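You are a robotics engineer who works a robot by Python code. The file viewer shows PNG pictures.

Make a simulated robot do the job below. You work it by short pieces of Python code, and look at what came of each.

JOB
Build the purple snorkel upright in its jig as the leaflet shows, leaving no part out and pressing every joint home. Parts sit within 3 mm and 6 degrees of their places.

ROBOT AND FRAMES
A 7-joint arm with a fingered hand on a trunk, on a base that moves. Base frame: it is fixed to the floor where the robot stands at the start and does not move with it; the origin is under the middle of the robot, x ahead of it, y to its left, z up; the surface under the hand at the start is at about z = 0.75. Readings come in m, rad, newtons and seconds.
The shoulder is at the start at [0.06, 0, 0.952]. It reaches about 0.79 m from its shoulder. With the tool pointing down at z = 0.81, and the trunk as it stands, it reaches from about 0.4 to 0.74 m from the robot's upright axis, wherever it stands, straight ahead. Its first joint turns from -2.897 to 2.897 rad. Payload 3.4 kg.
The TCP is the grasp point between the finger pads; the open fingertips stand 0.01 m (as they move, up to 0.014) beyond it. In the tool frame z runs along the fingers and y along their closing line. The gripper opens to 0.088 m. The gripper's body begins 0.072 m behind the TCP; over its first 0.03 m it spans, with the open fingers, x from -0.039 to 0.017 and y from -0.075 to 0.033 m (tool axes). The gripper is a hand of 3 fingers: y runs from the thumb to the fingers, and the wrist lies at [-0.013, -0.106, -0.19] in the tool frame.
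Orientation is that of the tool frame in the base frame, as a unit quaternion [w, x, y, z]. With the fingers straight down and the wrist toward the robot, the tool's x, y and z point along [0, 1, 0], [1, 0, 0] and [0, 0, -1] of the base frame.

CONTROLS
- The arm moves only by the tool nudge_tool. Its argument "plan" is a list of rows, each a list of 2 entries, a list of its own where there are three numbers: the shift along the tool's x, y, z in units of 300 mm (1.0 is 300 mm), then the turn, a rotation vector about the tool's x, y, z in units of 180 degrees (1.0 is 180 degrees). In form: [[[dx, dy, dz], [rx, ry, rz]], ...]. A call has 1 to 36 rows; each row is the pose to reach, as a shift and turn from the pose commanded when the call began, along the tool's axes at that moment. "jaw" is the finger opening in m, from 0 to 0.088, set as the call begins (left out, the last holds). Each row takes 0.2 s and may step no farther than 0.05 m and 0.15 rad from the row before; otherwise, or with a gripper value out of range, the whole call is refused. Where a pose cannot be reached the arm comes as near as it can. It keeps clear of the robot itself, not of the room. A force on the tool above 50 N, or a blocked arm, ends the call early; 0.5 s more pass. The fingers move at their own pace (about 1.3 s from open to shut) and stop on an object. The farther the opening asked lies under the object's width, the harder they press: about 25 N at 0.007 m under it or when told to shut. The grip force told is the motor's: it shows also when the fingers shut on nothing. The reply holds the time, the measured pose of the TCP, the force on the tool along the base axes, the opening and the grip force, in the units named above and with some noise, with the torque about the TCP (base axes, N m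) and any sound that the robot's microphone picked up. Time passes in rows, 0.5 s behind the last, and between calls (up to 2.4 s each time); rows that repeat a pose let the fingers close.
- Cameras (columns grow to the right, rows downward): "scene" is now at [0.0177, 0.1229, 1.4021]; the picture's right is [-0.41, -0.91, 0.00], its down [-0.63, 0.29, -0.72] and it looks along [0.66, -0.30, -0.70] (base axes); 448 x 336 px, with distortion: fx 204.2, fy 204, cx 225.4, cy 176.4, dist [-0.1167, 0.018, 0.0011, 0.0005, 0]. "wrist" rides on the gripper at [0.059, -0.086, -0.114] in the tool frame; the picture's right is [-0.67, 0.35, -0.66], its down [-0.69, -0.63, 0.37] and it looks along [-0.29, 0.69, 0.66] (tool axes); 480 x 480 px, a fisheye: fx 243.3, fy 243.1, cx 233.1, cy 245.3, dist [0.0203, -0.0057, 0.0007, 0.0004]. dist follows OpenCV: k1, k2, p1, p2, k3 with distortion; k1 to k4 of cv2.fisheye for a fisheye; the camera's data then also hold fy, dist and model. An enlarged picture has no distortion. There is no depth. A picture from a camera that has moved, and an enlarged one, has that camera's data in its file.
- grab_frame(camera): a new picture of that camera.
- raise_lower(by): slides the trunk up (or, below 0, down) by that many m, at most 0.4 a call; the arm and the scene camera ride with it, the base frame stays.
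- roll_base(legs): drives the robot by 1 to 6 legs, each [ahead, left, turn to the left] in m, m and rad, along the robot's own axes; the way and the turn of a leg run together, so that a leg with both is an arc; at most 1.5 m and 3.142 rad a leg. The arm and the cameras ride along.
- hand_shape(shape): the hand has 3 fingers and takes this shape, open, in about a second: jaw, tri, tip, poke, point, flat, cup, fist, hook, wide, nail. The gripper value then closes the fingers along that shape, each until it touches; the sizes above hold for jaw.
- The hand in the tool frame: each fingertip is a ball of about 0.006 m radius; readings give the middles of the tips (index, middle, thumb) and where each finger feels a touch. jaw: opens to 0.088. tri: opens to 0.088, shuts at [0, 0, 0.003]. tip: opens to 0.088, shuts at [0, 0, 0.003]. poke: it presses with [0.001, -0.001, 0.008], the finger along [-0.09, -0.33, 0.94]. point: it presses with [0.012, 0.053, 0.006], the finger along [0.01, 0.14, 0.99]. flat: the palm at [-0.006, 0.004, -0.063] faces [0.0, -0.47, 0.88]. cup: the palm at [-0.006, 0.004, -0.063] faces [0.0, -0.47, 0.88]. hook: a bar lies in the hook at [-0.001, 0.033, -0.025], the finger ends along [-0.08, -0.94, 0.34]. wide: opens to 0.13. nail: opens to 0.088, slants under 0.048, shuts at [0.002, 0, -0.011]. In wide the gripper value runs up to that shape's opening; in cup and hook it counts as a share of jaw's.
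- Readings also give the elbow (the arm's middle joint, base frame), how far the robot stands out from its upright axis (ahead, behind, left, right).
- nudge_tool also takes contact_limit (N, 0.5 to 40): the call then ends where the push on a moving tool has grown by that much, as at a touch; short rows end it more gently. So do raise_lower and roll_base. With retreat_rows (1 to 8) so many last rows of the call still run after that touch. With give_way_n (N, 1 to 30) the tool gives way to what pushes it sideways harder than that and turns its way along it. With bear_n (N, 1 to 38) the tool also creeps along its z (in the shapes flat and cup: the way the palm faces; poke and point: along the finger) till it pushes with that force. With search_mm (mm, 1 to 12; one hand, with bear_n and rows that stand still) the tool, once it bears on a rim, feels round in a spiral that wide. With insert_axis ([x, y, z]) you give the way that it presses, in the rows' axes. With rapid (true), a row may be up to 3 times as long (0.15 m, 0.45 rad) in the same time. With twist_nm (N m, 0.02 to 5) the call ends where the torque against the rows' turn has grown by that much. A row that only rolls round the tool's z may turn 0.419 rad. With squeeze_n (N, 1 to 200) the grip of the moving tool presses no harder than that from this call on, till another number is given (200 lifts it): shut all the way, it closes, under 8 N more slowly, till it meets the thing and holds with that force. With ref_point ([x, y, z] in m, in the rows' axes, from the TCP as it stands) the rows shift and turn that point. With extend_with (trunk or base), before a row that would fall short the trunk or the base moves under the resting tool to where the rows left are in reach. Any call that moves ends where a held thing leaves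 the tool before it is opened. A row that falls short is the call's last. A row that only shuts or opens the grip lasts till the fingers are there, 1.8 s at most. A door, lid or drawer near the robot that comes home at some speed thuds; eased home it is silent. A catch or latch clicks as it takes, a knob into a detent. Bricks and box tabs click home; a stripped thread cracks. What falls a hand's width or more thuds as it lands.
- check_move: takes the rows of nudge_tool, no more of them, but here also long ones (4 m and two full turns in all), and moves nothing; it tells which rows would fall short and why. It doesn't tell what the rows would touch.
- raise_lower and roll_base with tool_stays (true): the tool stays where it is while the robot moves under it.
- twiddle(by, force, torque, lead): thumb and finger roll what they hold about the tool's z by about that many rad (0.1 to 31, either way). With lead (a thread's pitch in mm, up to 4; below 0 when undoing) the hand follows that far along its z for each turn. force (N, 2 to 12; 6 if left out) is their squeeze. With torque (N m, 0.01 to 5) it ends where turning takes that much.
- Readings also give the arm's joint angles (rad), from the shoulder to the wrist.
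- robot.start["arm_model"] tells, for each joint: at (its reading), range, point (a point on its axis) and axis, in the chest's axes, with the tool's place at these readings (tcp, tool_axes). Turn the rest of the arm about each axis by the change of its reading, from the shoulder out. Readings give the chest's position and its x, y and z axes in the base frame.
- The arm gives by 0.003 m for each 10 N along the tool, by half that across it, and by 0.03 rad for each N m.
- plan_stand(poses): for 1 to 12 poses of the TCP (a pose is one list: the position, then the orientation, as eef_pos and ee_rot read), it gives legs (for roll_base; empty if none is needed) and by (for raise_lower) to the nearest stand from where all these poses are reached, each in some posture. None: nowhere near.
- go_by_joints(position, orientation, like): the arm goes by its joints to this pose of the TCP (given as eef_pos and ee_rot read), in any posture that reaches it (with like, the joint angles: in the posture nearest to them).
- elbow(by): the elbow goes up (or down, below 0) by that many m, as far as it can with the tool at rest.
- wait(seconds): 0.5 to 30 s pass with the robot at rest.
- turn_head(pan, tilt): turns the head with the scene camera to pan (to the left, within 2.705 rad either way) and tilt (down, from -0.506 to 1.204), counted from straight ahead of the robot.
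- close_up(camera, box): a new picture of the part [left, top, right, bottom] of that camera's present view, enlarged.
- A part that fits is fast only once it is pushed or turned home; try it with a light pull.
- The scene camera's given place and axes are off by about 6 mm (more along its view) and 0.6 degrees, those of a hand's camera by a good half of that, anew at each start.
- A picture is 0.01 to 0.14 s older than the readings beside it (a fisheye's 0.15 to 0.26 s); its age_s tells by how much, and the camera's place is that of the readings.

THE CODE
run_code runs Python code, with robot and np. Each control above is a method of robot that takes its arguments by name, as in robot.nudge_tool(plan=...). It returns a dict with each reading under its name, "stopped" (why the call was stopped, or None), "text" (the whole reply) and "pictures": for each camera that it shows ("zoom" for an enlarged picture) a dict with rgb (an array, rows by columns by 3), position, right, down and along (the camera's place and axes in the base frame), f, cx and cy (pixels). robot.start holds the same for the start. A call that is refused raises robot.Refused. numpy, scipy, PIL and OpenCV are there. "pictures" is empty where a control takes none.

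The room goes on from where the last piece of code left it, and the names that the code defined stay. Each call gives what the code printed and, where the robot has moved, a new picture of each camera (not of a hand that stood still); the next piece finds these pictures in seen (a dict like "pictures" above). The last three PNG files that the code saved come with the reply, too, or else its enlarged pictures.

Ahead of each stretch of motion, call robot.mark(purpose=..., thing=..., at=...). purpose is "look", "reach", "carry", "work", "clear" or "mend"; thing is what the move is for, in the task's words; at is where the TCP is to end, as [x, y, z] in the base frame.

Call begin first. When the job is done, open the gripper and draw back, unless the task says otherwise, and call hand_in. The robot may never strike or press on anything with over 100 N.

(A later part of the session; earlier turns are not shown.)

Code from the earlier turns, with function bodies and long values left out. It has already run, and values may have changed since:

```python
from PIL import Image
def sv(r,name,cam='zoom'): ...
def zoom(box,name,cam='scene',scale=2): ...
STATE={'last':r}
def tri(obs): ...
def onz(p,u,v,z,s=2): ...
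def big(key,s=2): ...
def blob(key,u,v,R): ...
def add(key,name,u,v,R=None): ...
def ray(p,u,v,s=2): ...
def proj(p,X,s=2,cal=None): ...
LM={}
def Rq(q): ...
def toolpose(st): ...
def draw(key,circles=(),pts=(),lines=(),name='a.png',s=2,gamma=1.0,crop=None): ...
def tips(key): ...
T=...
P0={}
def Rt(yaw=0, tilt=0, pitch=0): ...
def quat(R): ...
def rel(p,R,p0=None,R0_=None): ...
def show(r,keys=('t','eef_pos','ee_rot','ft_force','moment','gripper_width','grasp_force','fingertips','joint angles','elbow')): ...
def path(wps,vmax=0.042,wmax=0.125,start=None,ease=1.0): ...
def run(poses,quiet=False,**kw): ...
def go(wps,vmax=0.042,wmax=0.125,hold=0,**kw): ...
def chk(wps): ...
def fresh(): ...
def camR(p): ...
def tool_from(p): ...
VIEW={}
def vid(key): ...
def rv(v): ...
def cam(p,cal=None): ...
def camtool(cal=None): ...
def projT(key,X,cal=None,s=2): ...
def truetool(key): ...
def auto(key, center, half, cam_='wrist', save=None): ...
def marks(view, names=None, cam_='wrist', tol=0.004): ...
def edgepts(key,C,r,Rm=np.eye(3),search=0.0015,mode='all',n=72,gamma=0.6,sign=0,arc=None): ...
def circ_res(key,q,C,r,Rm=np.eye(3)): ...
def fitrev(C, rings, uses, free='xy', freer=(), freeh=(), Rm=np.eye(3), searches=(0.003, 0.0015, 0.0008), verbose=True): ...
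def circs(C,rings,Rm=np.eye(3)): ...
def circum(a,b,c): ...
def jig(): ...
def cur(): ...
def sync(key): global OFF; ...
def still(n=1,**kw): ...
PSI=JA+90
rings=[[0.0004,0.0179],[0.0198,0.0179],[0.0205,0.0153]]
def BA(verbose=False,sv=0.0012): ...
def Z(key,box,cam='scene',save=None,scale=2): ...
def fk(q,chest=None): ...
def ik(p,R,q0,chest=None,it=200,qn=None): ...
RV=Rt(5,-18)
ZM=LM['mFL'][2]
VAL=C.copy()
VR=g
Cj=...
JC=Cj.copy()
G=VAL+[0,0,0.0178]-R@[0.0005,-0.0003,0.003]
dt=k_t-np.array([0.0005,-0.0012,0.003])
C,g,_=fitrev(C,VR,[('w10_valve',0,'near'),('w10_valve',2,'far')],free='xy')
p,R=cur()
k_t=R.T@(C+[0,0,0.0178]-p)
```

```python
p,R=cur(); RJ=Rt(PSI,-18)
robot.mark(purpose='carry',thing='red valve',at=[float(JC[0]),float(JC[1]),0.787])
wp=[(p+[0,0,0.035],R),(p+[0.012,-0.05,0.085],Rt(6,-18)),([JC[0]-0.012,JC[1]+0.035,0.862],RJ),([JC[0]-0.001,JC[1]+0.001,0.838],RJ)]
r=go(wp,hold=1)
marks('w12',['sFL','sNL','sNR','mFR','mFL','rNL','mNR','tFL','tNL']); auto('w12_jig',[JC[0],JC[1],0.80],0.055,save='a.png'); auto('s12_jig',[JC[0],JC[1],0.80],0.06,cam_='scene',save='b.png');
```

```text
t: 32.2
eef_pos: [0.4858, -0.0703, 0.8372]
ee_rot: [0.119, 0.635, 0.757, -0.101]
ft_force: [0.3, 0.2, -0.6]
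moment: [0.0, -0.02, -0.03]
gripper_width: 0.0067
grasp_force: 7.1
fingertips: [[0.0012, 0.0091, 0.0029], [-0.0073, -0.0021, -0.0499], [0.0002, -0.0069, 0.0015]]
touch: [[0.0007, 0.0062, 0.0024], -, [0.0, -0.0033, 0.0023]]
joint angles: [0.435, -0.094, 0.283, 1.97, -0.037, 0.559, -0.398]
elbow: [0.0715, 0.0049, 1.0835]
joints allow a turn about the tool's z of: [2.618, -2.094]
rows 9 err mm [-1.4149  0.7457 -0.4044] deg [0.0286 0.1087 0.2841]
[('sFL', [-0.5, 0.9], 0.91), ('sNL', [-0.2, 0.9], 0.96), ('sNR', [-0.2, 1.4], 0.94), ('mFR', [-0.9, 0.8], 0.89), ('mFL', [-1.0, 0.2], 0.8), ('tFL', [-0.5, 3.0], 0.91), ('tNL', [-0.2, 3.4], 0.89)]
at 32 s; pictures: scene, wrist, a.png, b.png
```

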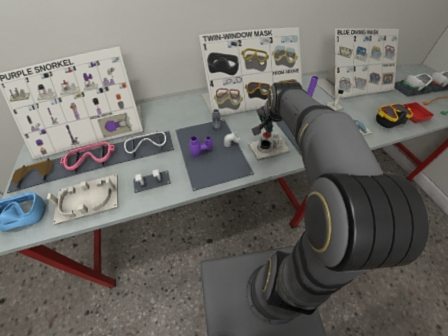

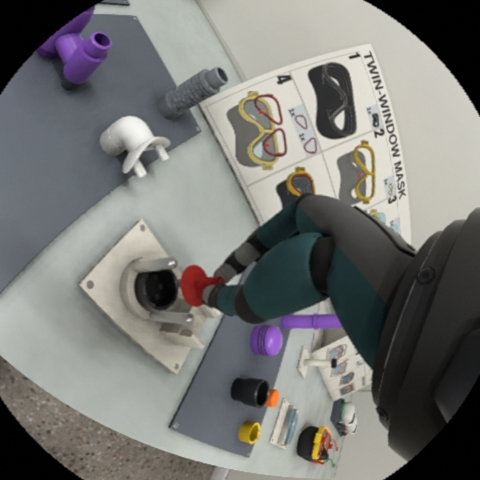

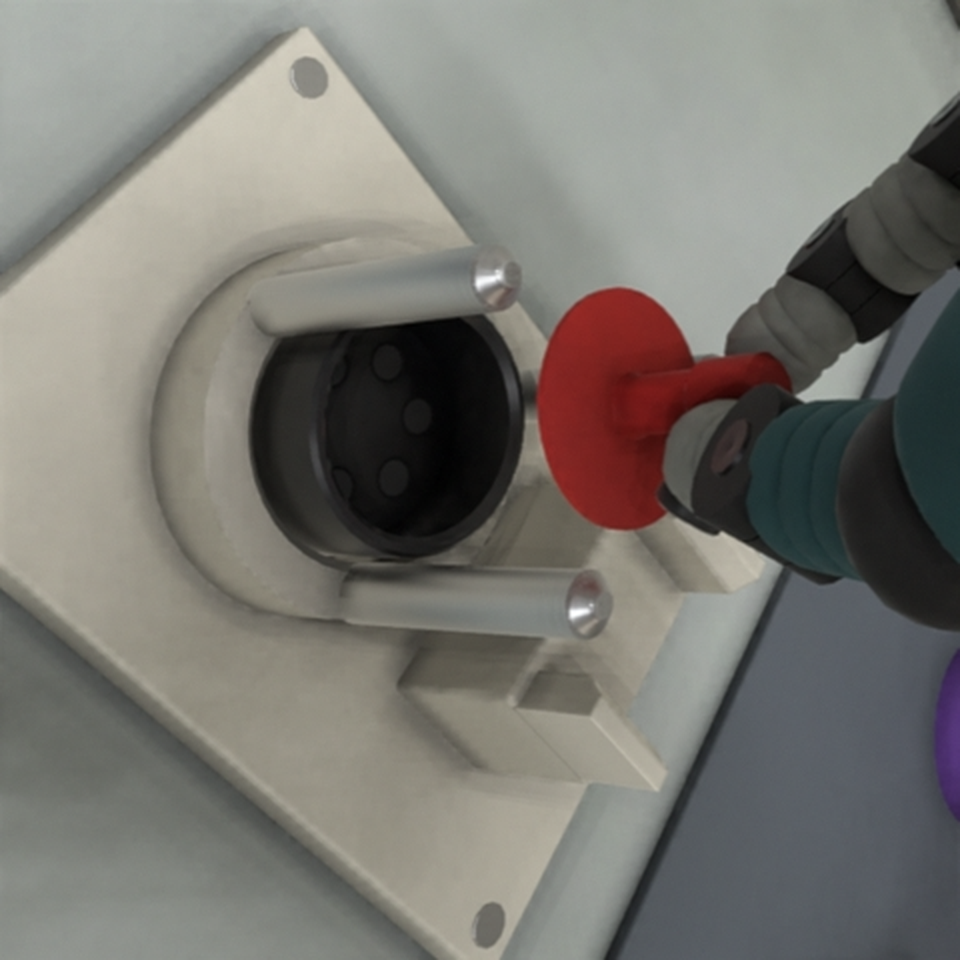

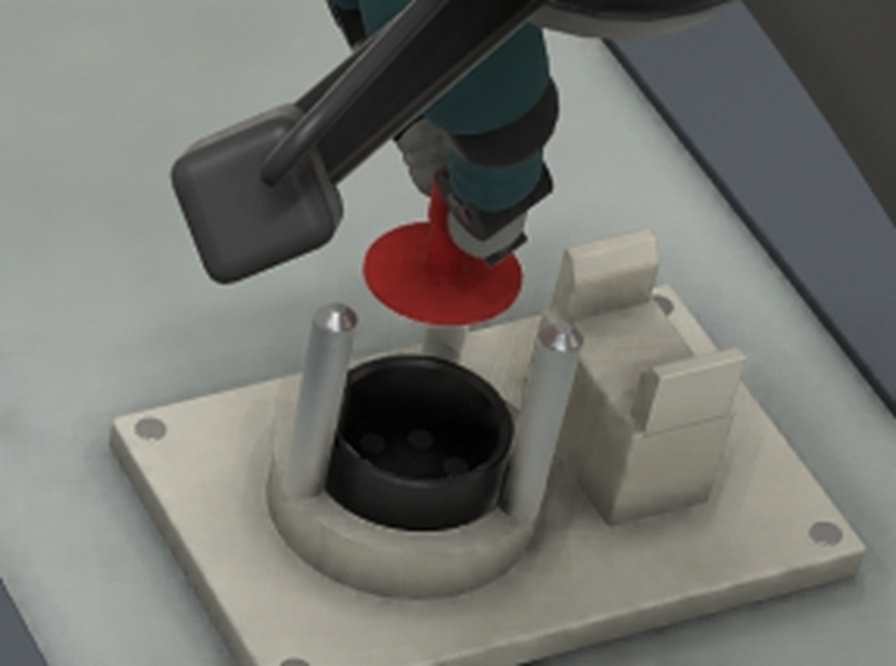

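```python
add('w12_jig','pL',510,277); add('w12_jig','pN',602,605)
marks('s12',['sFL','sNL','sNR','mFR','mNL','mNR','uN'],cam_='scene')
BA(); sync('w12_jig')
Cc,gc,Rc=fitrev(JC,[[0.0213,0.0153],[0.0208,0.0177],[0.0075,0.0153]],[('w12_jig',0,'far'),('w12_jig',0,'near'),('s12_jig',0,'far'),('s8_jig',0,'far'),('s8_jig',0,'near'),('w12_jig',2,'far'),('s8_jig',2,'far')],free='xy',freeh=(0,2),freer=(0,),searches=(0.0012,0.0008,0.0006))
p,R=cur(); C0=p+R@[0.0005,0.0013,0.0025]-[0,0,0.0178]
Cv,g,Rm=fitrev(C0,[[0.0005,0.0142],[0.0008,0.0142]],[('w12_jig',0,'near'),('w12_jig',1,'far'),('s12_jig',0,'near'),('s12_jig',1,'far')],free='xyzt')
print(C0,Cv,Cc-Cv)
draw('w12_jig',circs(Cc,gc)+circs(Cv,g,Rm),name='a.png',gamma=0.6); draw('s12_jig',circs(Cc,gc)+circs(Cv,g,Rm),name='b.png',gamma=0.6)
```

```text
[('sFL', [0.3, 0.0], 0.95), ('sNL', [0.5, 0.1], 0.96), ('sNR', [0.3, 0.2], 0.94), ('mFR', [0.2, -0.0], 0.86), ('mNL', [0.3, 0.1], 0.95), ('mNR', [0.4, 0.2], 0.82), ('uN', [0.5, 0.1], 0.91)]
cost 29.6 rms 0.4 cam in tool [ 0.0542 -0.0832 -0.1128] jig [ 0.4882 -0.0713  0.7582] -80.07917461335846 mat 0.7542
OFF mm [-0.0576 -0.6149  0.605 ] rot diff deg [ 0.0689  0.0815 -0.0494]
C [ 0.4882 -0.0709  0.7583] rings [[21.7, 15.3], [20.8, 17.7], [8.7, 15.3]] axis [0. 0. 1.] med mm [(35, 0.06), (29, 0.14), (33, 0.09), (33, 0.08), (32, 0.18), (28, 0.25), (33, 0.08)]
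C [ 0.4856 -0.0683  0.8186] rings [[0.5, 14.2], [0.8, 14.2]] axis [0.043 0.049 0.998] med mm [(30, 0.56), (33, 0.2), (32, 0.07), (30, 0.22)]
[ 0.4871 -0.071   0.8175] [ 0.4856 -0.0683  0.8186] [ 0.0025 -0.0026 -0.0604]
at 32 s; pictures: a.png, b.png
```

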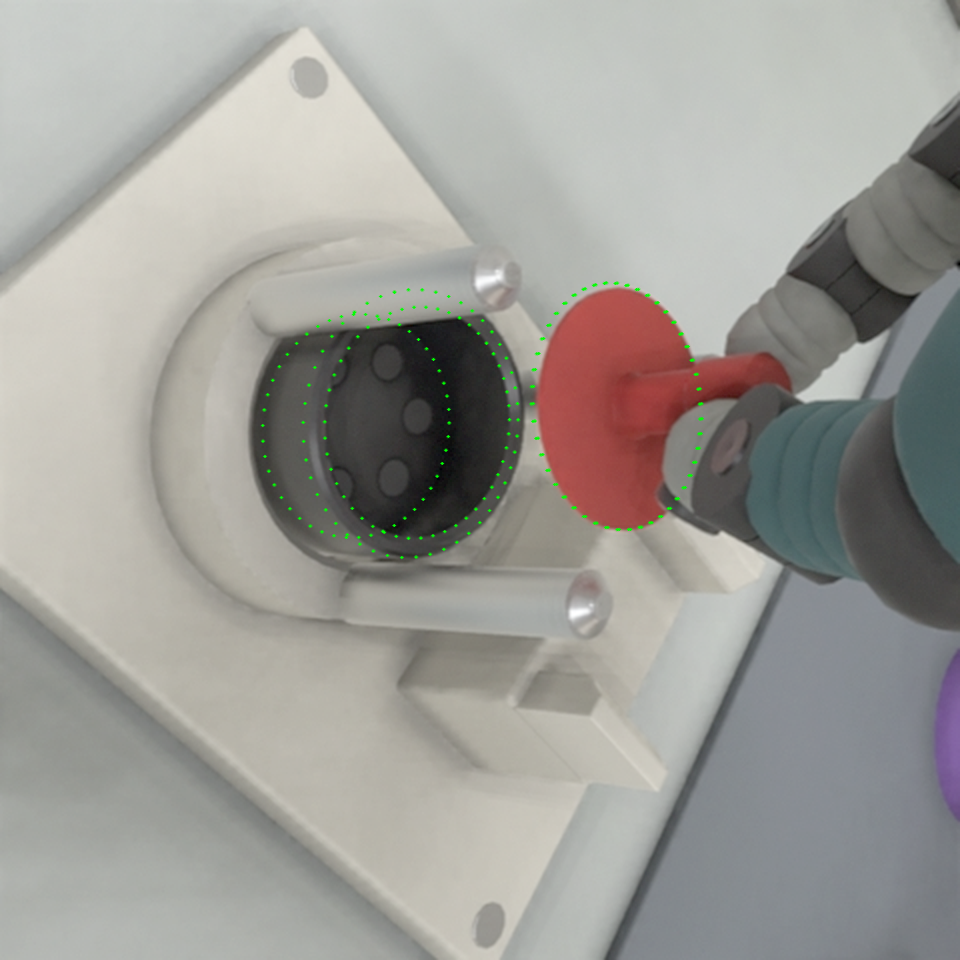

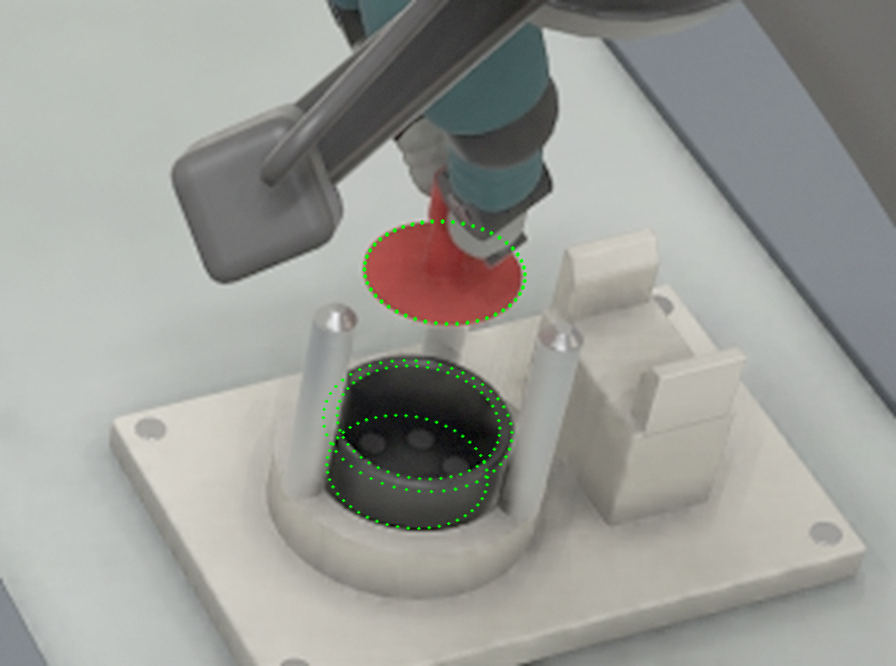

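```python
auto('w12_held',C0+[0,0,0.008],0.022)
Cv,g,Rm=fitrev(C0,[[0.0005,0.0141],[0.0008,0.0142],[0.0208,0.0044]],[('w12_held',0,'near'),('w12_held',1,'far',dict(arc=(-60,90))),('w12_held',2,'far',dict(arc=(-10,90)))],free='xyzt',searches=(0.002,0.001,0.0005))
print(Cv,Cc-Cv,'knob in tool',R.T@(Cv+Rm[:,2]*0.0178-p))
draw('w12_held',circs(Cv,g,Rm),name='a.png')
```

```text
C [ 0.4858 -0.0691  0.8187] rings [[0.5, 14.1], [0.8, 14.2], [20.8, 4.4]] axis [0.041 0.031 0.999] med mm [(30, 0.01), (21, 0.05), (13, 0.05)]
[ 0.4858 -0.0691  0.8187] [ 0.0023 -0.0018 -0.0604] knob in tool [0.0024 0.0012 0.0006]
at 32 s; pictures: a.png
```

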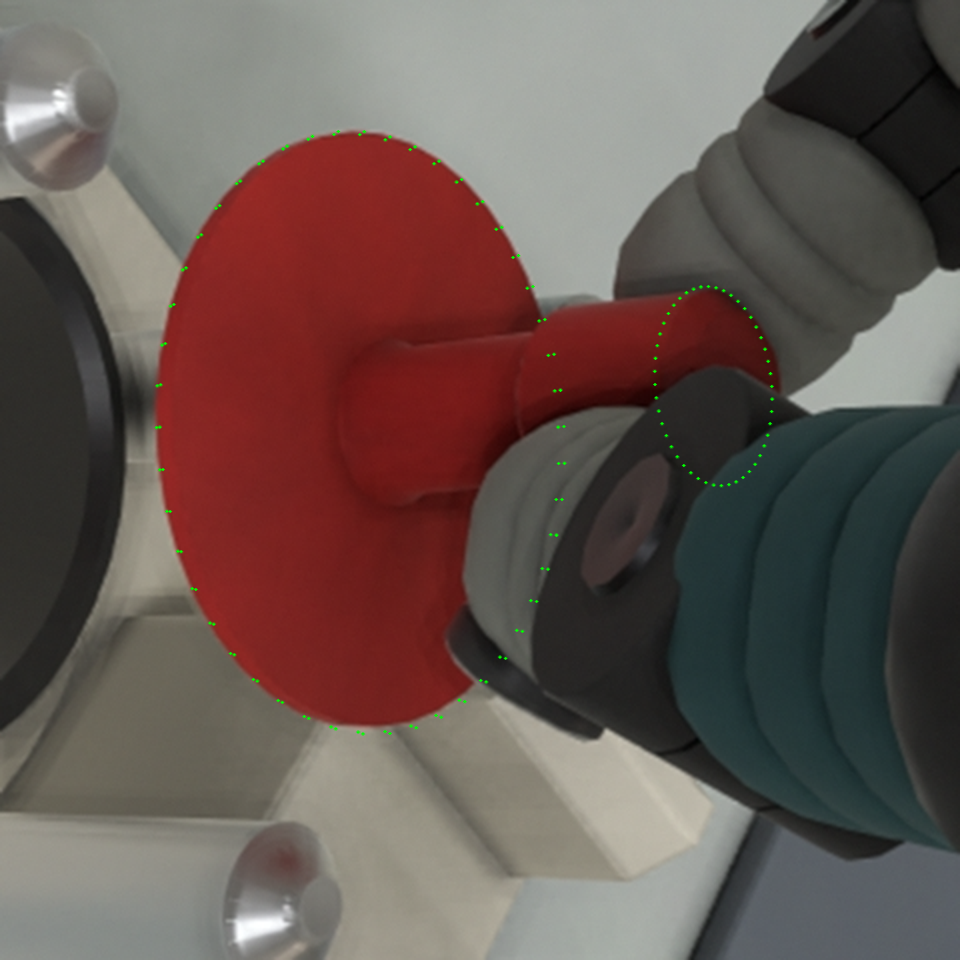

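```python
o=cam('w12_held')[0]; d=(Cv-o)/np.linalg.norm(Cv-o)
Cv2,g,Rm=fitrev(Cv+0.003*d,[[0.0005,0.0141],[0.0008,0.0142],[0.0208,0.0044]],[('w12_held',0,'near'),('w12_held',1,'far',dict(arc=(-20,90))),('w12_held',2,'far',dict(arc=(-10,90)))],free='xyzt',searches=(0.002,0.002,0.0015))
print(Cv2,Cc-Cv2,'knob in tool',R.T@(Cv2+Rm[:,2]*0.0178-p))
draw('w12_held',circs(Cv2,g,Rm),name='a.png')
```

```text
C [ 0.4858 -0.069   0.8187] rings [[0.5, 14.1], [0.8, 14.2], [20.8, 4.4]] axis [0.046 0.021 0.999] med mm [(30, 0.03), (14, 0.02), (13, 0.06)]
[ 0.4858 -0.069   0.8187] [ 0.0024 -0.0019 -0.0604] knob in tool [0.0024 0.0012 0.0006]
at 32 s; pictures: a.png
```

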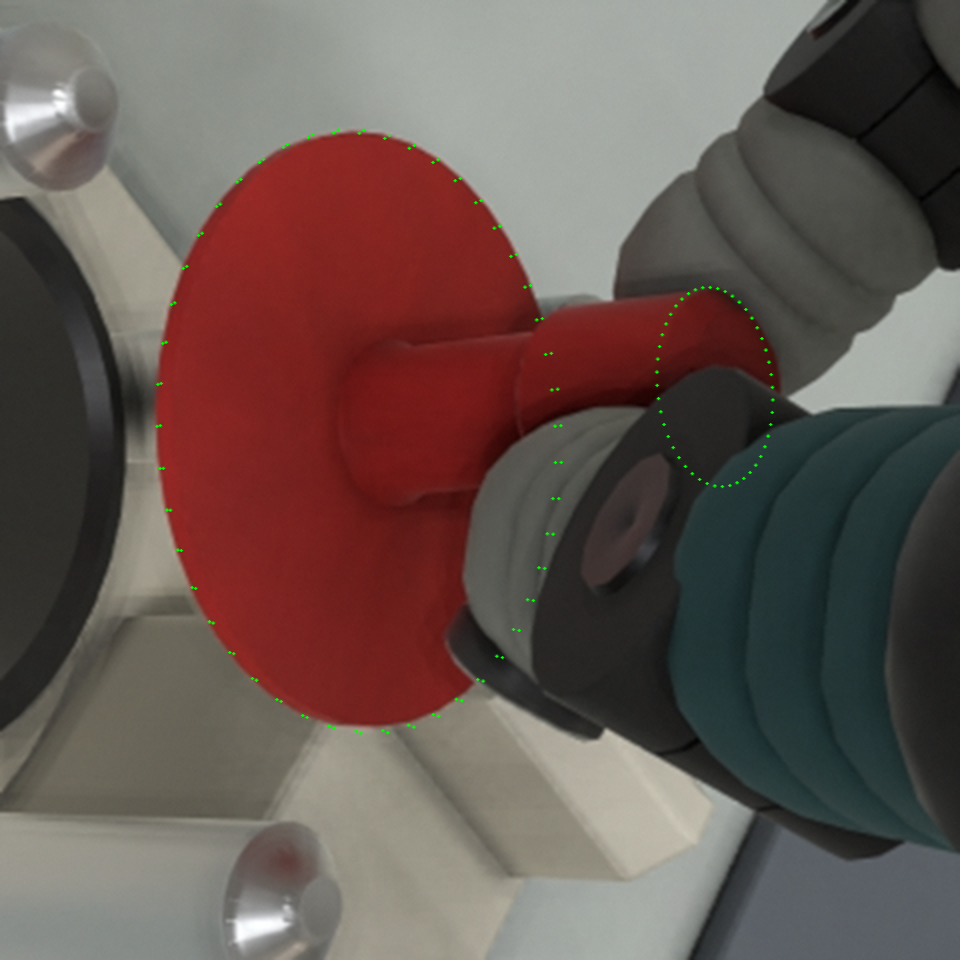

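```python
p,R=cur(); d=np.array([0.0012,-0.0008,(JC[2]+0.0217+0.004)-0.817])
r=go([(p+[d[0],d[1],d[2]/2],R),(p+d,R)],vmax=0.014,hold=1)
auto('w13_held',JC+[0,0,0.028],0.03)
marks('w13',['sFL','sNL','sNR','mFR','mFL']); BA(); sync('w13_held'); p,R=cur()
Cc2,_,_=fitrev(Cc,[[0.0217,0.0153],[0.0118,0.0262]],[('w13_held',1,'near')],free='xy',searches=(0.001,0.0006))
C0=p+R@[0.0005,0.0013,0.0025]-[0,0,0.0178]
Cv,g,Rm=fitrev(C0,[[0.0005,0.0141],[0.0008,0.0142]],[('w13_held',0,'near'),('w13_held',1,'far',dict(arc=(-20,90)))],free='xy',searches=(0.002,0.001))
print(C0,Cv,Cc-Cv)
draw('w13_held',circs(Cv,g,Rm)+circs(Cc,gc[:2]),name='a.png',gamma=0.6)
```

```text
t: 33.3
eef_pos: [0.4889, -0.0725, 0.8063]
ee_rot: [0.119, 0.635, 0.757, -0.101]
ft_force: [0.5, -0.1, 0.0]
moment: [0.02, -0.02, -0.02]
gripper_width: 0.0067
grasp_force: 7.5
fingertips: [[0.0012, 0.0091, 0.0029], [-0.0073, -0.0021, -0.0499], [0.0002, -0.0069, 0.0015]]
touch: [[0.0007, 0.0055, 0.0031], -, [-0.0008, -0.003, 0.0017]]
joint angles: [0.435, -0.051, 0.284, 2.032, -0.07, 0.456, -0.372]
elbow: [0.0819, -0.0014, 1.0817]
joints allow a turn about the tool's z of: [0.0, -2.269]
rows 5 err mm [ 1.9    -1.4     2.1189] deg [-0. -0. -0.]
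[('sFL', [-0.7, -1.3], 0.91), ('sNL', [0.1, -1.2], 0.97), ('sNR', [0.0, -0.2], 0.93), ('mFR', [-2.1, -2.0], 0.91)]
cost 31.3 rms 0.39 cam in tool [ 0.0543 -0.0832 -0.1129] jig [ 0.4883 -0.0715  0.758 ] -80.07803384723361 mat 0.754
OFF mm [-0.5782  1.3531  1.1961] rot diff deg [ 0.0188  0.0898 -0.0342]
C [ 0.4889 -0.0717  0.7583] rings [[21.7, 15.3], [11.8, 26.2]] axis [0. 0. 1.] med mm [(23, 0.07)]
C [ 0.4895 -0.0699  0.7872] rings [[0.5, 14.1], [0.8, 14.2]] axis [0. 0. 1.] med mm [(30, 0.13), (14, 0.39)]
[ 0.4896 -0.0712  0.7872] [ 0.4895 -0.0699  0.7872] [-0.0014 -0.001  -0.0289]
at 33 s; pictures: scene, wrist, a.png
```

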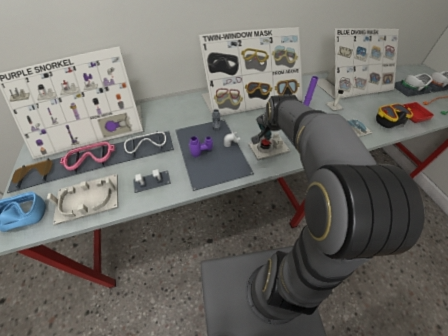

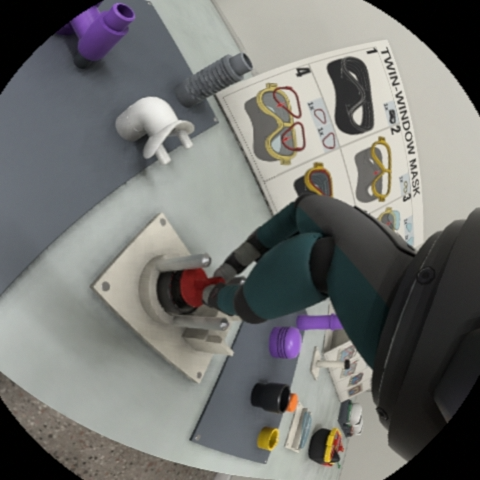

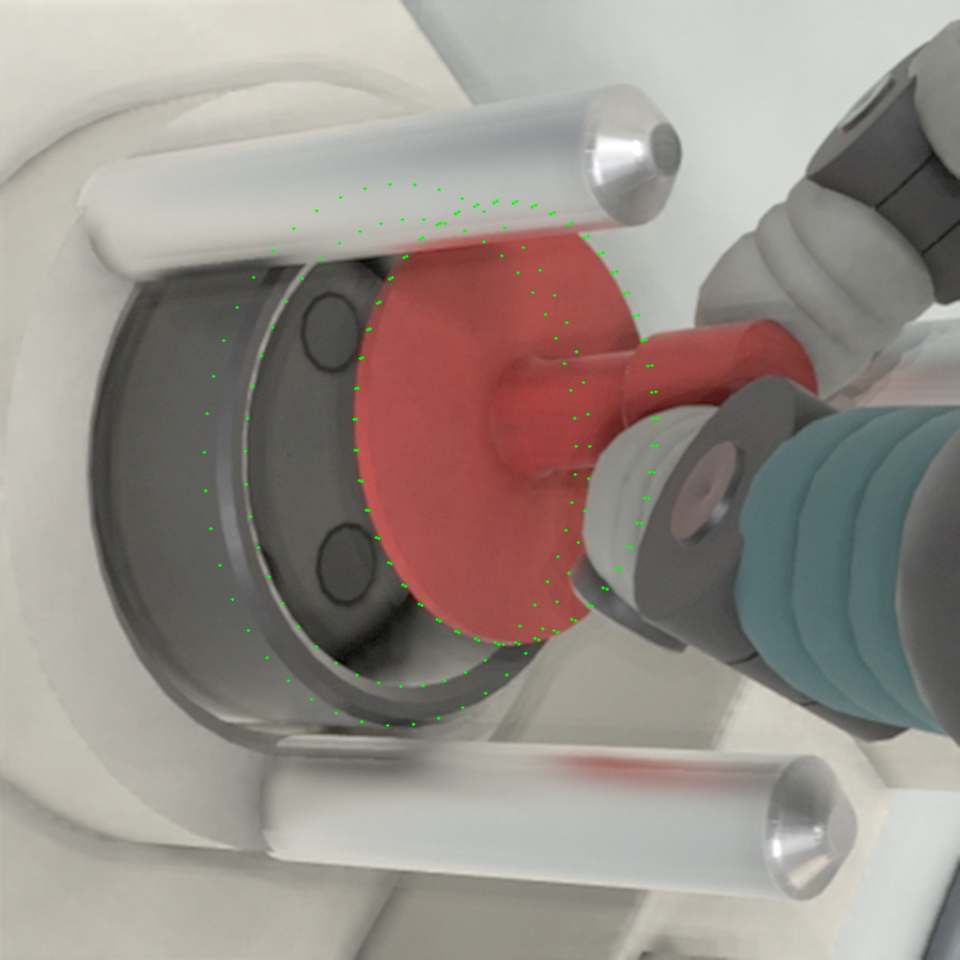

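```python
p,R=cur(); d=np.array([-0.0011,-0.0008,0])
ps=[(p+d+[0,0,z],R) for z in (-0.003,-0.008,-0.013,-0.017,-0.020,-0.023)]
r=run(ps,contact_limit=4)
auto('w14_held',JC+[0,0,0.022],0.032)
marks('w14',['sFL','sNL','sNR','mFR','mFL']); BA(); sync('w14_held'); p2,R=cur(); print(p2-p, 'disk above plate',Cv[2]+(p2-p)[2]-JC[2])
draw('w14_held',circs(Cc,gc[:2]+[[0.0085+0.0208,0.0044]]),name='a.png',gamma=0.6)
```

```text
t: 35.2
eef_pos: [0.4868, -0.0738, 0.7862]
ee_rot: [0.119, 0.635, 0.757, -0.101]
ft_force: [0.1, -1.1, 2.0]
moment: [0.02, 0.01, 0.01]
gripper_width: 0.0067
grasp_force: 7.3
fingertips: [[0.0012, 0.0091, 0.0029], [-0.0073, -0.0021, -0.0499], [0.0003, -0.0068, 0.0016]]
touch: [[0.0015, 0.0062, 0.0038], -, [0.0007, -0.0028, 0.0025]]
joint angles: [0.433, -0.028, 0.284, 2.075, -0.096, 0.389, -0.349]
elbow: [0.0855, 0.0003, 1.0834]
joints allow a turn about the tool's z of: [0.0, 0.0]
stopped in row 6: the force on the tool changed by as much as was asked; the commanded pose now lies on the row's line, as far along as the tool got
rows 6 err mm [-1.  -0.5  2.9] deg [0. 0. 0.]
[('sFL', [0.0, -1.1], 0.88), ('sNL', [-0.1, -1.1], 0.95), ('sNR', [-0.2, -1.2], 0.91), ('mFR', [0.4, -1.0], 0.9)]
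cost 31.9 rms 0.39 cam in tool [ 0.0543 -0.0832 -0.1129] jig [ 0.4883 -0.0716  0.758 ] -80.08345423269466 mat 0.754
OFF mm [ 0.2331  0.9321 -0.1693] rot diff deg [ 0.0561  0.0431 -0.0204]
[-0.0013 -0.0017 -0.0215] disk above plate 0.007414985056449885
at 35 s; pictures: scene, wrist, a.png
```

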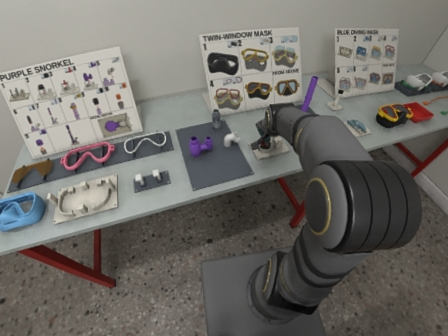

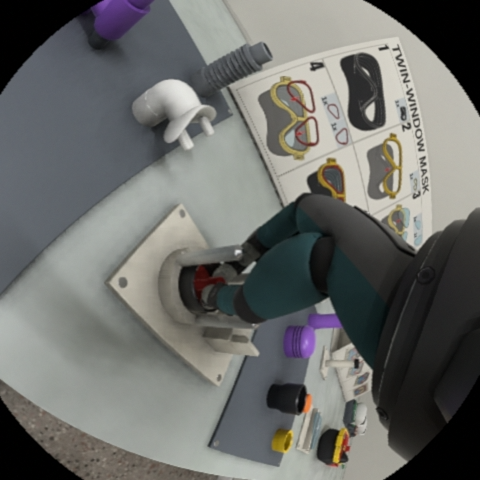

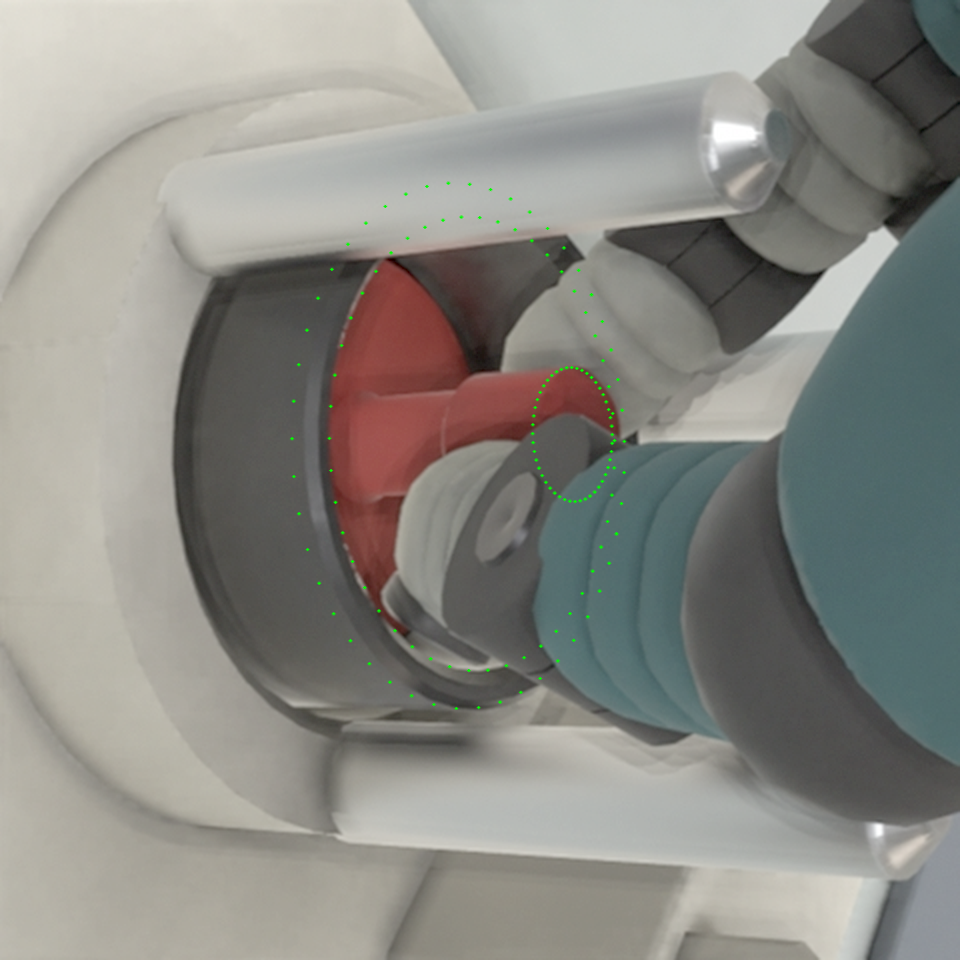

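```python
robot.mark(purpose='work',thing='red valve',at=list(map(float,cur()[0]-[0,0,0.002])))
p,R=cur()
r=run([(p+[0,0,z],R) for z in (-0.001,-0.002,-0.003,-0.003)],contact_limit=7)
auto('w15_held',JC+[0,0,0.022],0.032,save='a.png');
```

```text
t: 36.2
eef_pos: [0.4872, -0.0744, 0.7843]
ee_rot: [0.119, 0.635, 0.757, -0.1]
ft_force: [-0.3, 0.8, 6.8]
moment: [-0.02, -0.01, 0.02]
gripper_width: 0.0067
grasp_force: 7.6
fingertips: [[0.0012, 0.0091, 0.0029], [-0.0073, -0.0021, -0.0499], [0.0003, -0.0068, 0.0016]]
touch: [[0.0012, 0.0055, 0.0034], -, [0.0005, -0.003, 0.0019]]
joint angles: [0.433, -0.024, 0.284, 2.075, -0.096, 0.384, -0.351]
elbow: [0.0822, -0.0074, 1.0818]
joints allow a turn about the tool's z of: [0.0, 0.0]
rows 4 err mm [ 0.4 -0.6  1.1] deg [ 0.0867 -0.0727  0.0136]
at 36 s; pictures: scene, wrist, a.png
```

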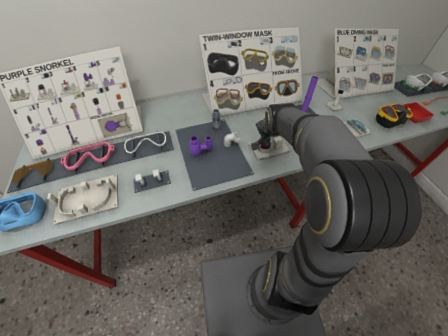

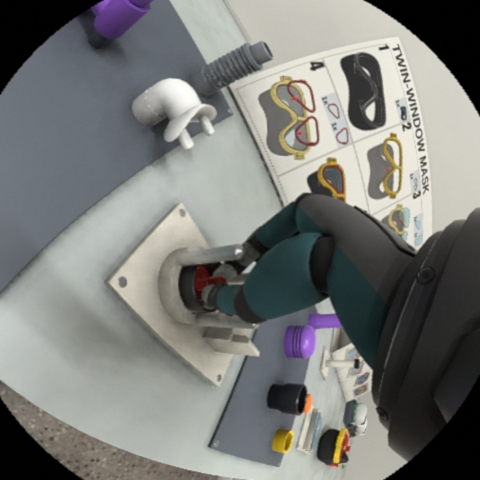

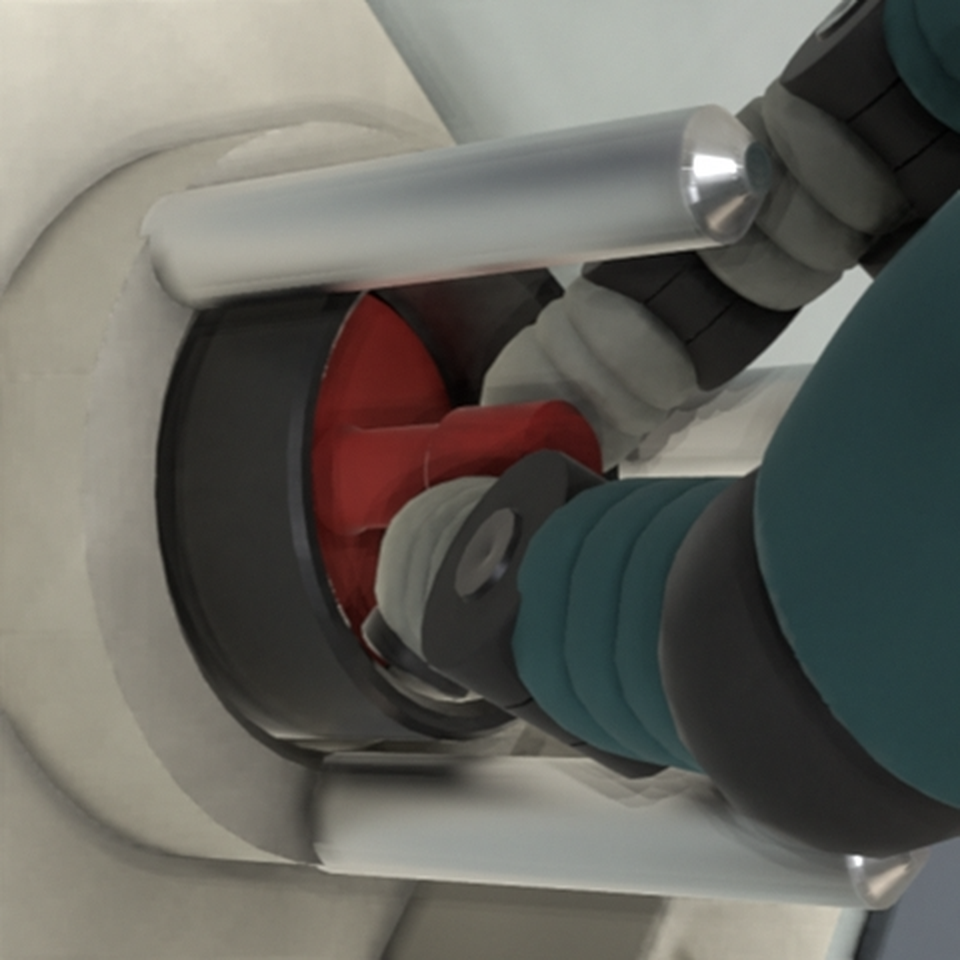

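```python
ZM=LM['mFL'][2]
for k in('bodyA','bodyB'): P0[k],e=tri(T[k]); print(k,P0[k],e)
auto('s15_body',[0.501,0.145,0.79],0.055,cam_='scene'); VIEW['s15']=VIEW['s12']
ks=('w8_body','w1_left','w0_body','s2_body','s15_body')
BR=[[0.0005,0.0148],[0.011,0.018],[0.0555,0.0116],[0.0695,0.0093],[0.0555,0.0145],[0.069,0.0113]]
BA_,gA,_=fitrev([P0['bodyA'][0],P0['bodyA'][1],ZM],BR,[(k,i,m) for k in ks for i,m in((0,'near'),(1,'near'),(2,'near'),(3,'near'),(5,'far'))],free='xy',freer=(0,1,2,3,5),freeh=(1,2,3,5),searches=(0.002,0.001,0.0007))
BB=[[0.016,0.012],[0.046,0.009],[0.0572,0.007],[0.046,0.012],[0.057,0.009]]
BB_,gB,_=fitrev([P0['bodyB'][0],P0['bodyB'][1],ZM],BB,[(k,i,m) for k in ks for i,m in((0,'near'),(1,'near'),(2,'near'),(3,'near'),(4,'far'))],free='xy',freer=(0,1,2,3,4),freeh=(0,1,2,3,4),searches=(0.002,0.001,0.0007))
d=BB_-BA_; print(np.linalg.norm(d),np.degrees(np.arctan2(d[1],d[0])))
draw('w8_body',circs(BA_,gA)+circs(BB_,gB),name='a.png'); draw('s15_body',circs(BA_,gA)+circs(BB_,gB),name='b.png')
```

```text
bodyA [0.498  0.1629 0.8237] [0.29, 0.1, 0.3]
bodyB [0.5062 0.1178 0.8115] [0.05, 0.6, 0.56]
C [0.4985 0.1634 0.754 ] rings [[0.5, 14.9], [11.4, 18.0], [55.3, 11.3], [69.3, 9.0], [55.5, 14.5], [67.1, 11.9]] axis [0. 0. 1.] med mm [(31, 0.07), (30, 0.1), (31, 0.11), (31, 0.13), (34, 0.42), (28, 0.6), (26, 0.17), (31, 0.12), (31, 0.11), (34, 0.4), (29, 0.48), (26, 0.16), (31, 0.14), (32, 0.02), (33, 0.38), (32, 0.21), (32, 0.15), (32, 0.15), (32, 0.17), (33, 0.36), (32, 0.18), (32, 0.1), (32, 0.12), (32, 0.14), (33, 0.17)]
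C [0.5065 0.1181 0.754 ] rings [[15.3, 11.3], [45.1, 8.9], [57.2, 6.7], [45.3, 12.5], [57.0, 7.0]] axis [0. 0. 1.] med mm [(27, 0.28), (32, 0.04), (31, 0.15), (29, 0.06), (33, 0.1), (31, 0.16), (31, 0.13), (32, 0.13), (31, 0.14), (34, 0.16), (32, 0.16), (32, 0.17), (32, 0.03), (31, 0.12), (33, 0.13), (31, 0.09), (32, 0.16), (32, 0.13), (32, 0.12), (33, 0.15), (30, 0.09), (32, 0.1), (32, 0.04), (32, 0.09), (33, 0.17)]
0.046038210927381945 -80.0014555107776
at 36 s; pictures: a.png, b.png
```

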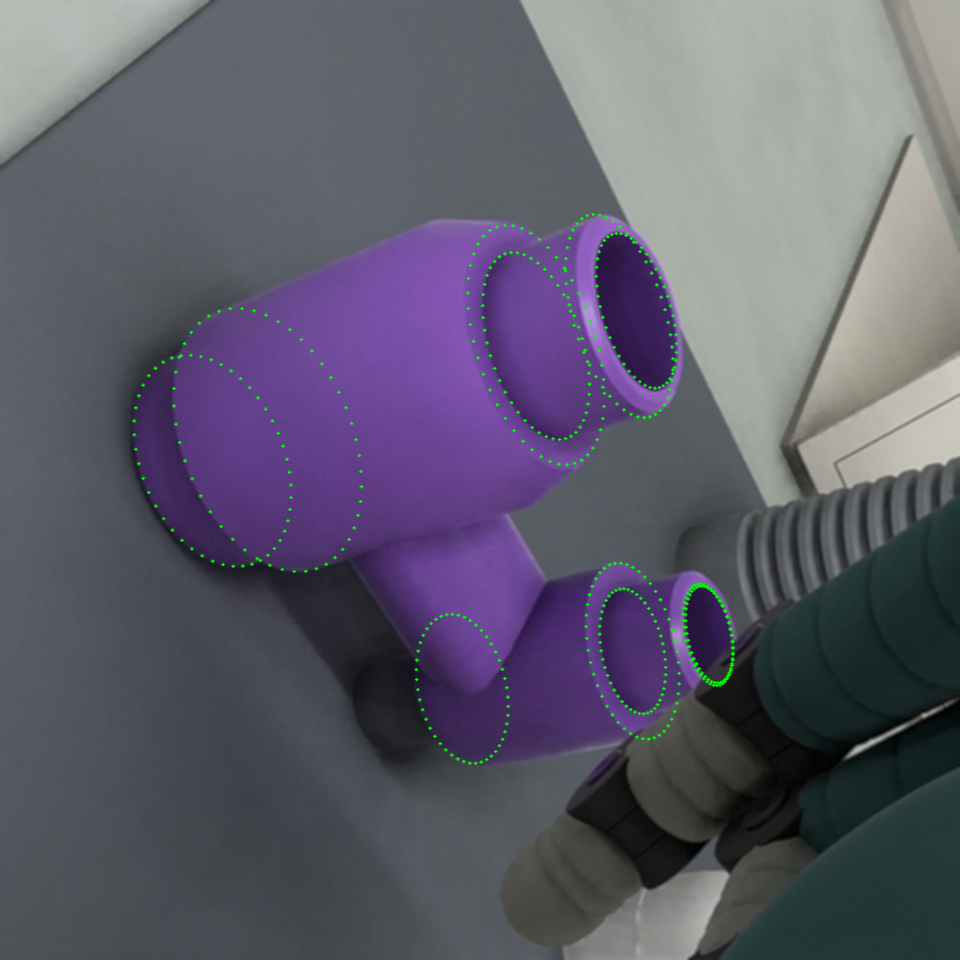

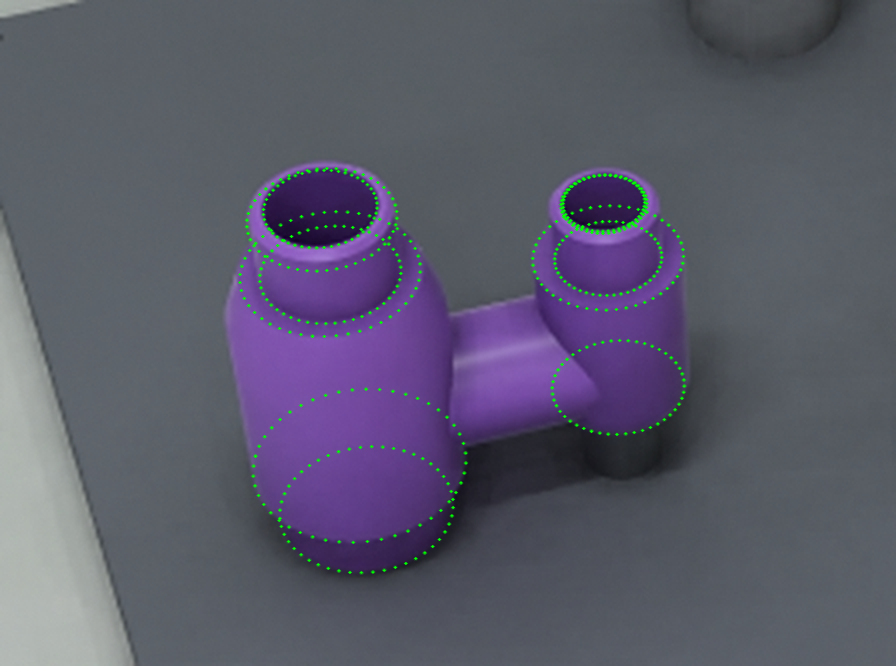

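```python
p,R=cur()
robot.mark(purpose='clear',thing='red valve',at=list(map(float,p+[0,0,0.06])))
r=run([(p+[0,0,0.002],R),(p+[0,0,0.0025],R),(p+[0,0,0.003],R)],jaw=0.015,quiet=True); print(r['gripper_width'],r['ft_force'],r.get('touch'),r['stopped'])
RB=Rt(10,0); GB=BA_+[0,0,0.0615]-RB@[-0.002,0,0.003]
robot.mark(purpose='reach',thing='purple body',at=list(map(float,GB)))
p,R=cur()
wp=[(p+[0,0,0.025],R),(p+[0,0.002,0.06],R),(p+[0.003,0.06,0.105],Rt(10,-12)),(GB+[-0.001,-0.05,0.07],Rt(10,-2)),(GB+[0,0,0.045],RB)]
r=go(wp)
r=robot.hand_shape(shape='jaw'); STATE['last']=r; show(r)
marks('w16'); marks('s16',cam_='scene'); BA()
auto('w16_body',[0.501,0.145,0.79],0.06); sync('w16_body')
auto('s16_jig',JC+[0,0,0.02],0.05,cam_='scene',save='b.png')
draw('w16_body',circs(BA_,gA)+circs(BB_,gB),name='a.png')
```

```text
0.0151 [-0.7, 0.0, 2.7] [[0.0026, 0.0169, 0.0056], None, [0.003, -0.0152, 0.0067]] None
t: 40.6
eef_pos: [0.4984, 0.1589, 0.8648]
ee_rot: [0.003, 0.642, 0.767, -0.002]
ft_force: [0.3, 0.4, -0.2]
moment: [0.0, -0.02, 0.0]
gripper_width: 0.0166
grasp_force: 0.0
fingertips: [[-0.0008, 0.0139, 0.0024], [-0.0074, -0.0036, -0.039], [-0.0005, -0.0144, 0.0015]]
joint angles: [0.155, 0.065, 0.545, 1.707, -0.234, 0.754, 0.318]
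elbow: [0.1069, 0.0084, 1.0805]
joints allow a turn about the tool's z of: [1.745, -2.094]
rows 10 err mm [ 0.4623 -5.5522  1.1017] deg [-0.3964 -0.116   0.1395]
t: 41.5
eef_pos: [0.4984, 0.1589, 0.8648]
ee_rot: [0.003, 0.642, 0.767, -0.002]
ft_force: [0.1, 0.1, -0.2]
moment: [-0.02, -0.02, -0.02]
gripper_width: 0.079
grasp_force: 0.0
fingertips: [[0.0048, 0.0462, 0.0025], [-0.0088, 0.0434, 0.0036], [0.0006, -0.0485, 0.0024]]
joint angles: [0.155, 0.065, 0.545, 1.707, -0.234, 0.754, 0.318]
elbow: [0.1069, 0.0084, 1.0805]
[('mFL', [0.7, -0.4], 0.92), ('mNL', [-0.5, -0.6], 0.99), ('rFL', [0.7, -1.3], 0.82), ('sFL', [-0.0, -1.0], 0.93), ('sNL', [-0.1, -1.0], 0.93), ('sNR', [-0.1, -0.9], 0.92), ('uF', [0.8, -0.2], 0.92), ('uN', [0.3, -0.4], 0.91)]
[('mFL', [0.3, -0.0], 0.92), ('mFR', [0.3, -0.2], 0.87), ('mNL', [0.2, 0.0], 0.93), ('mNR', [0.5, -0.1], 0.95), ('sFL', [0.2, -0.1], 0.95), ('sNL', [0.4, -0.1], 0.96), ('tFL', [0.2, -0.2], 0.94), ('tNL', [0.3, -0.4], 0.95), ('uF', [0.3, 0.1], 0.86), ('uN', [0.4, 0.0], 0.9)]
cost 34.2 rms 0.37 cam in tool [ 0.0542 -0.083  -0.1126] jig [ 0.4884 -0.0718  0.758 ] -80.10556249407287 mat 0.754
OFF mm [ 0.3345  0.3953 -0.5834] rot diff deg [-0.002   0.0022 -0.0294]
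at 42 s; pictures: scene, wrist, b.png, a.png
```

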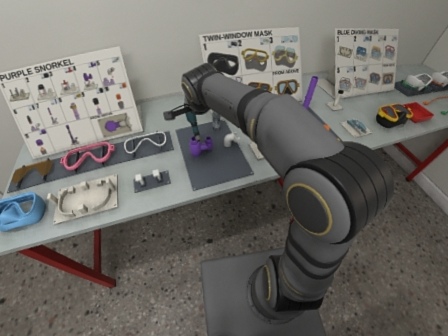

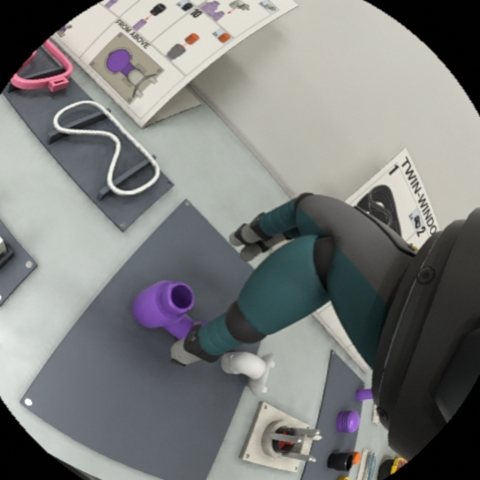

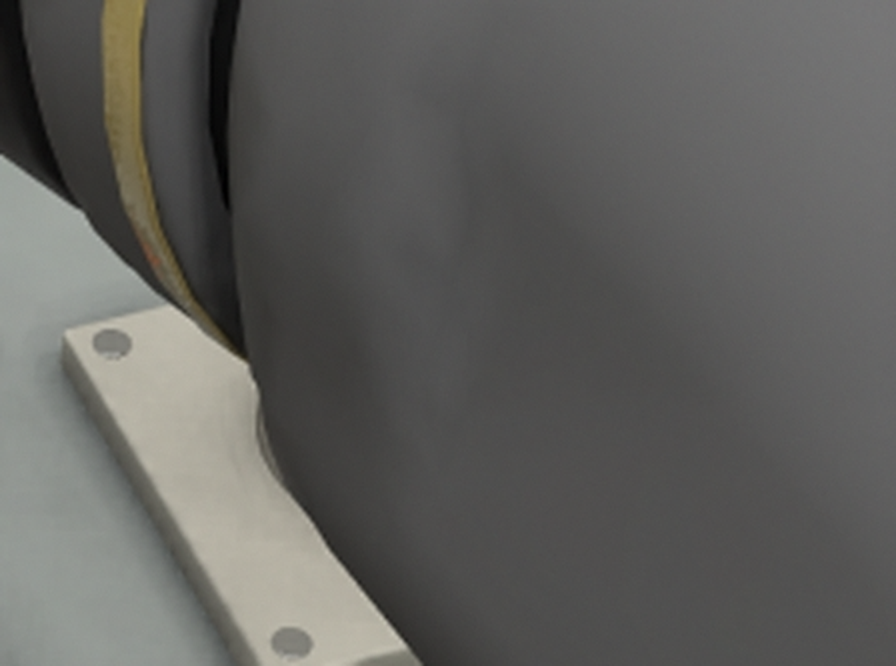

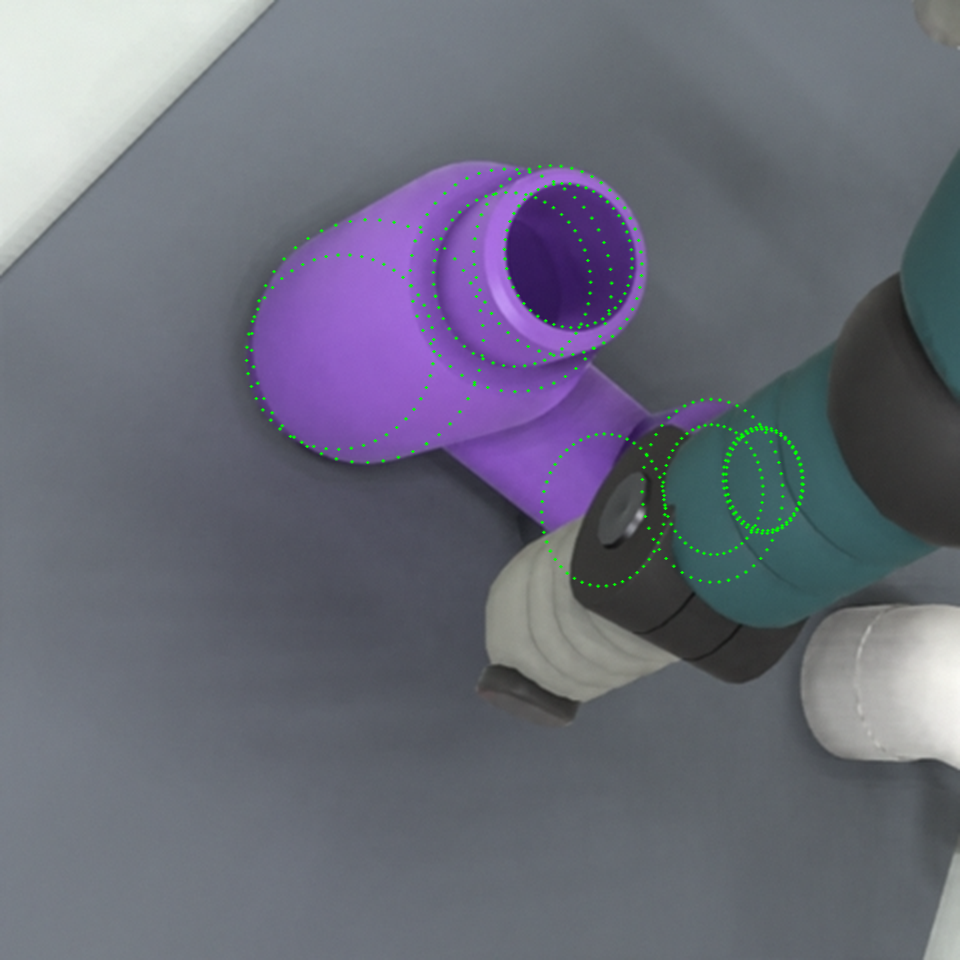

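```python
auto('w16_jig',JC+[0,0,0.02],0.045); draw('w16_jig',circs(Cc,gc[:2]+[[0.0085+0.0208,0.0044]]),name='a.png',gamma=0.7)
Z('w16_above',[85,28,170,113],cam='wrist',save='b.png')
Z('s16_leaf',[40,105,100,150],save='c.png');
```

```text
at 42 s; pictures: a.png, b.png, c.png
```

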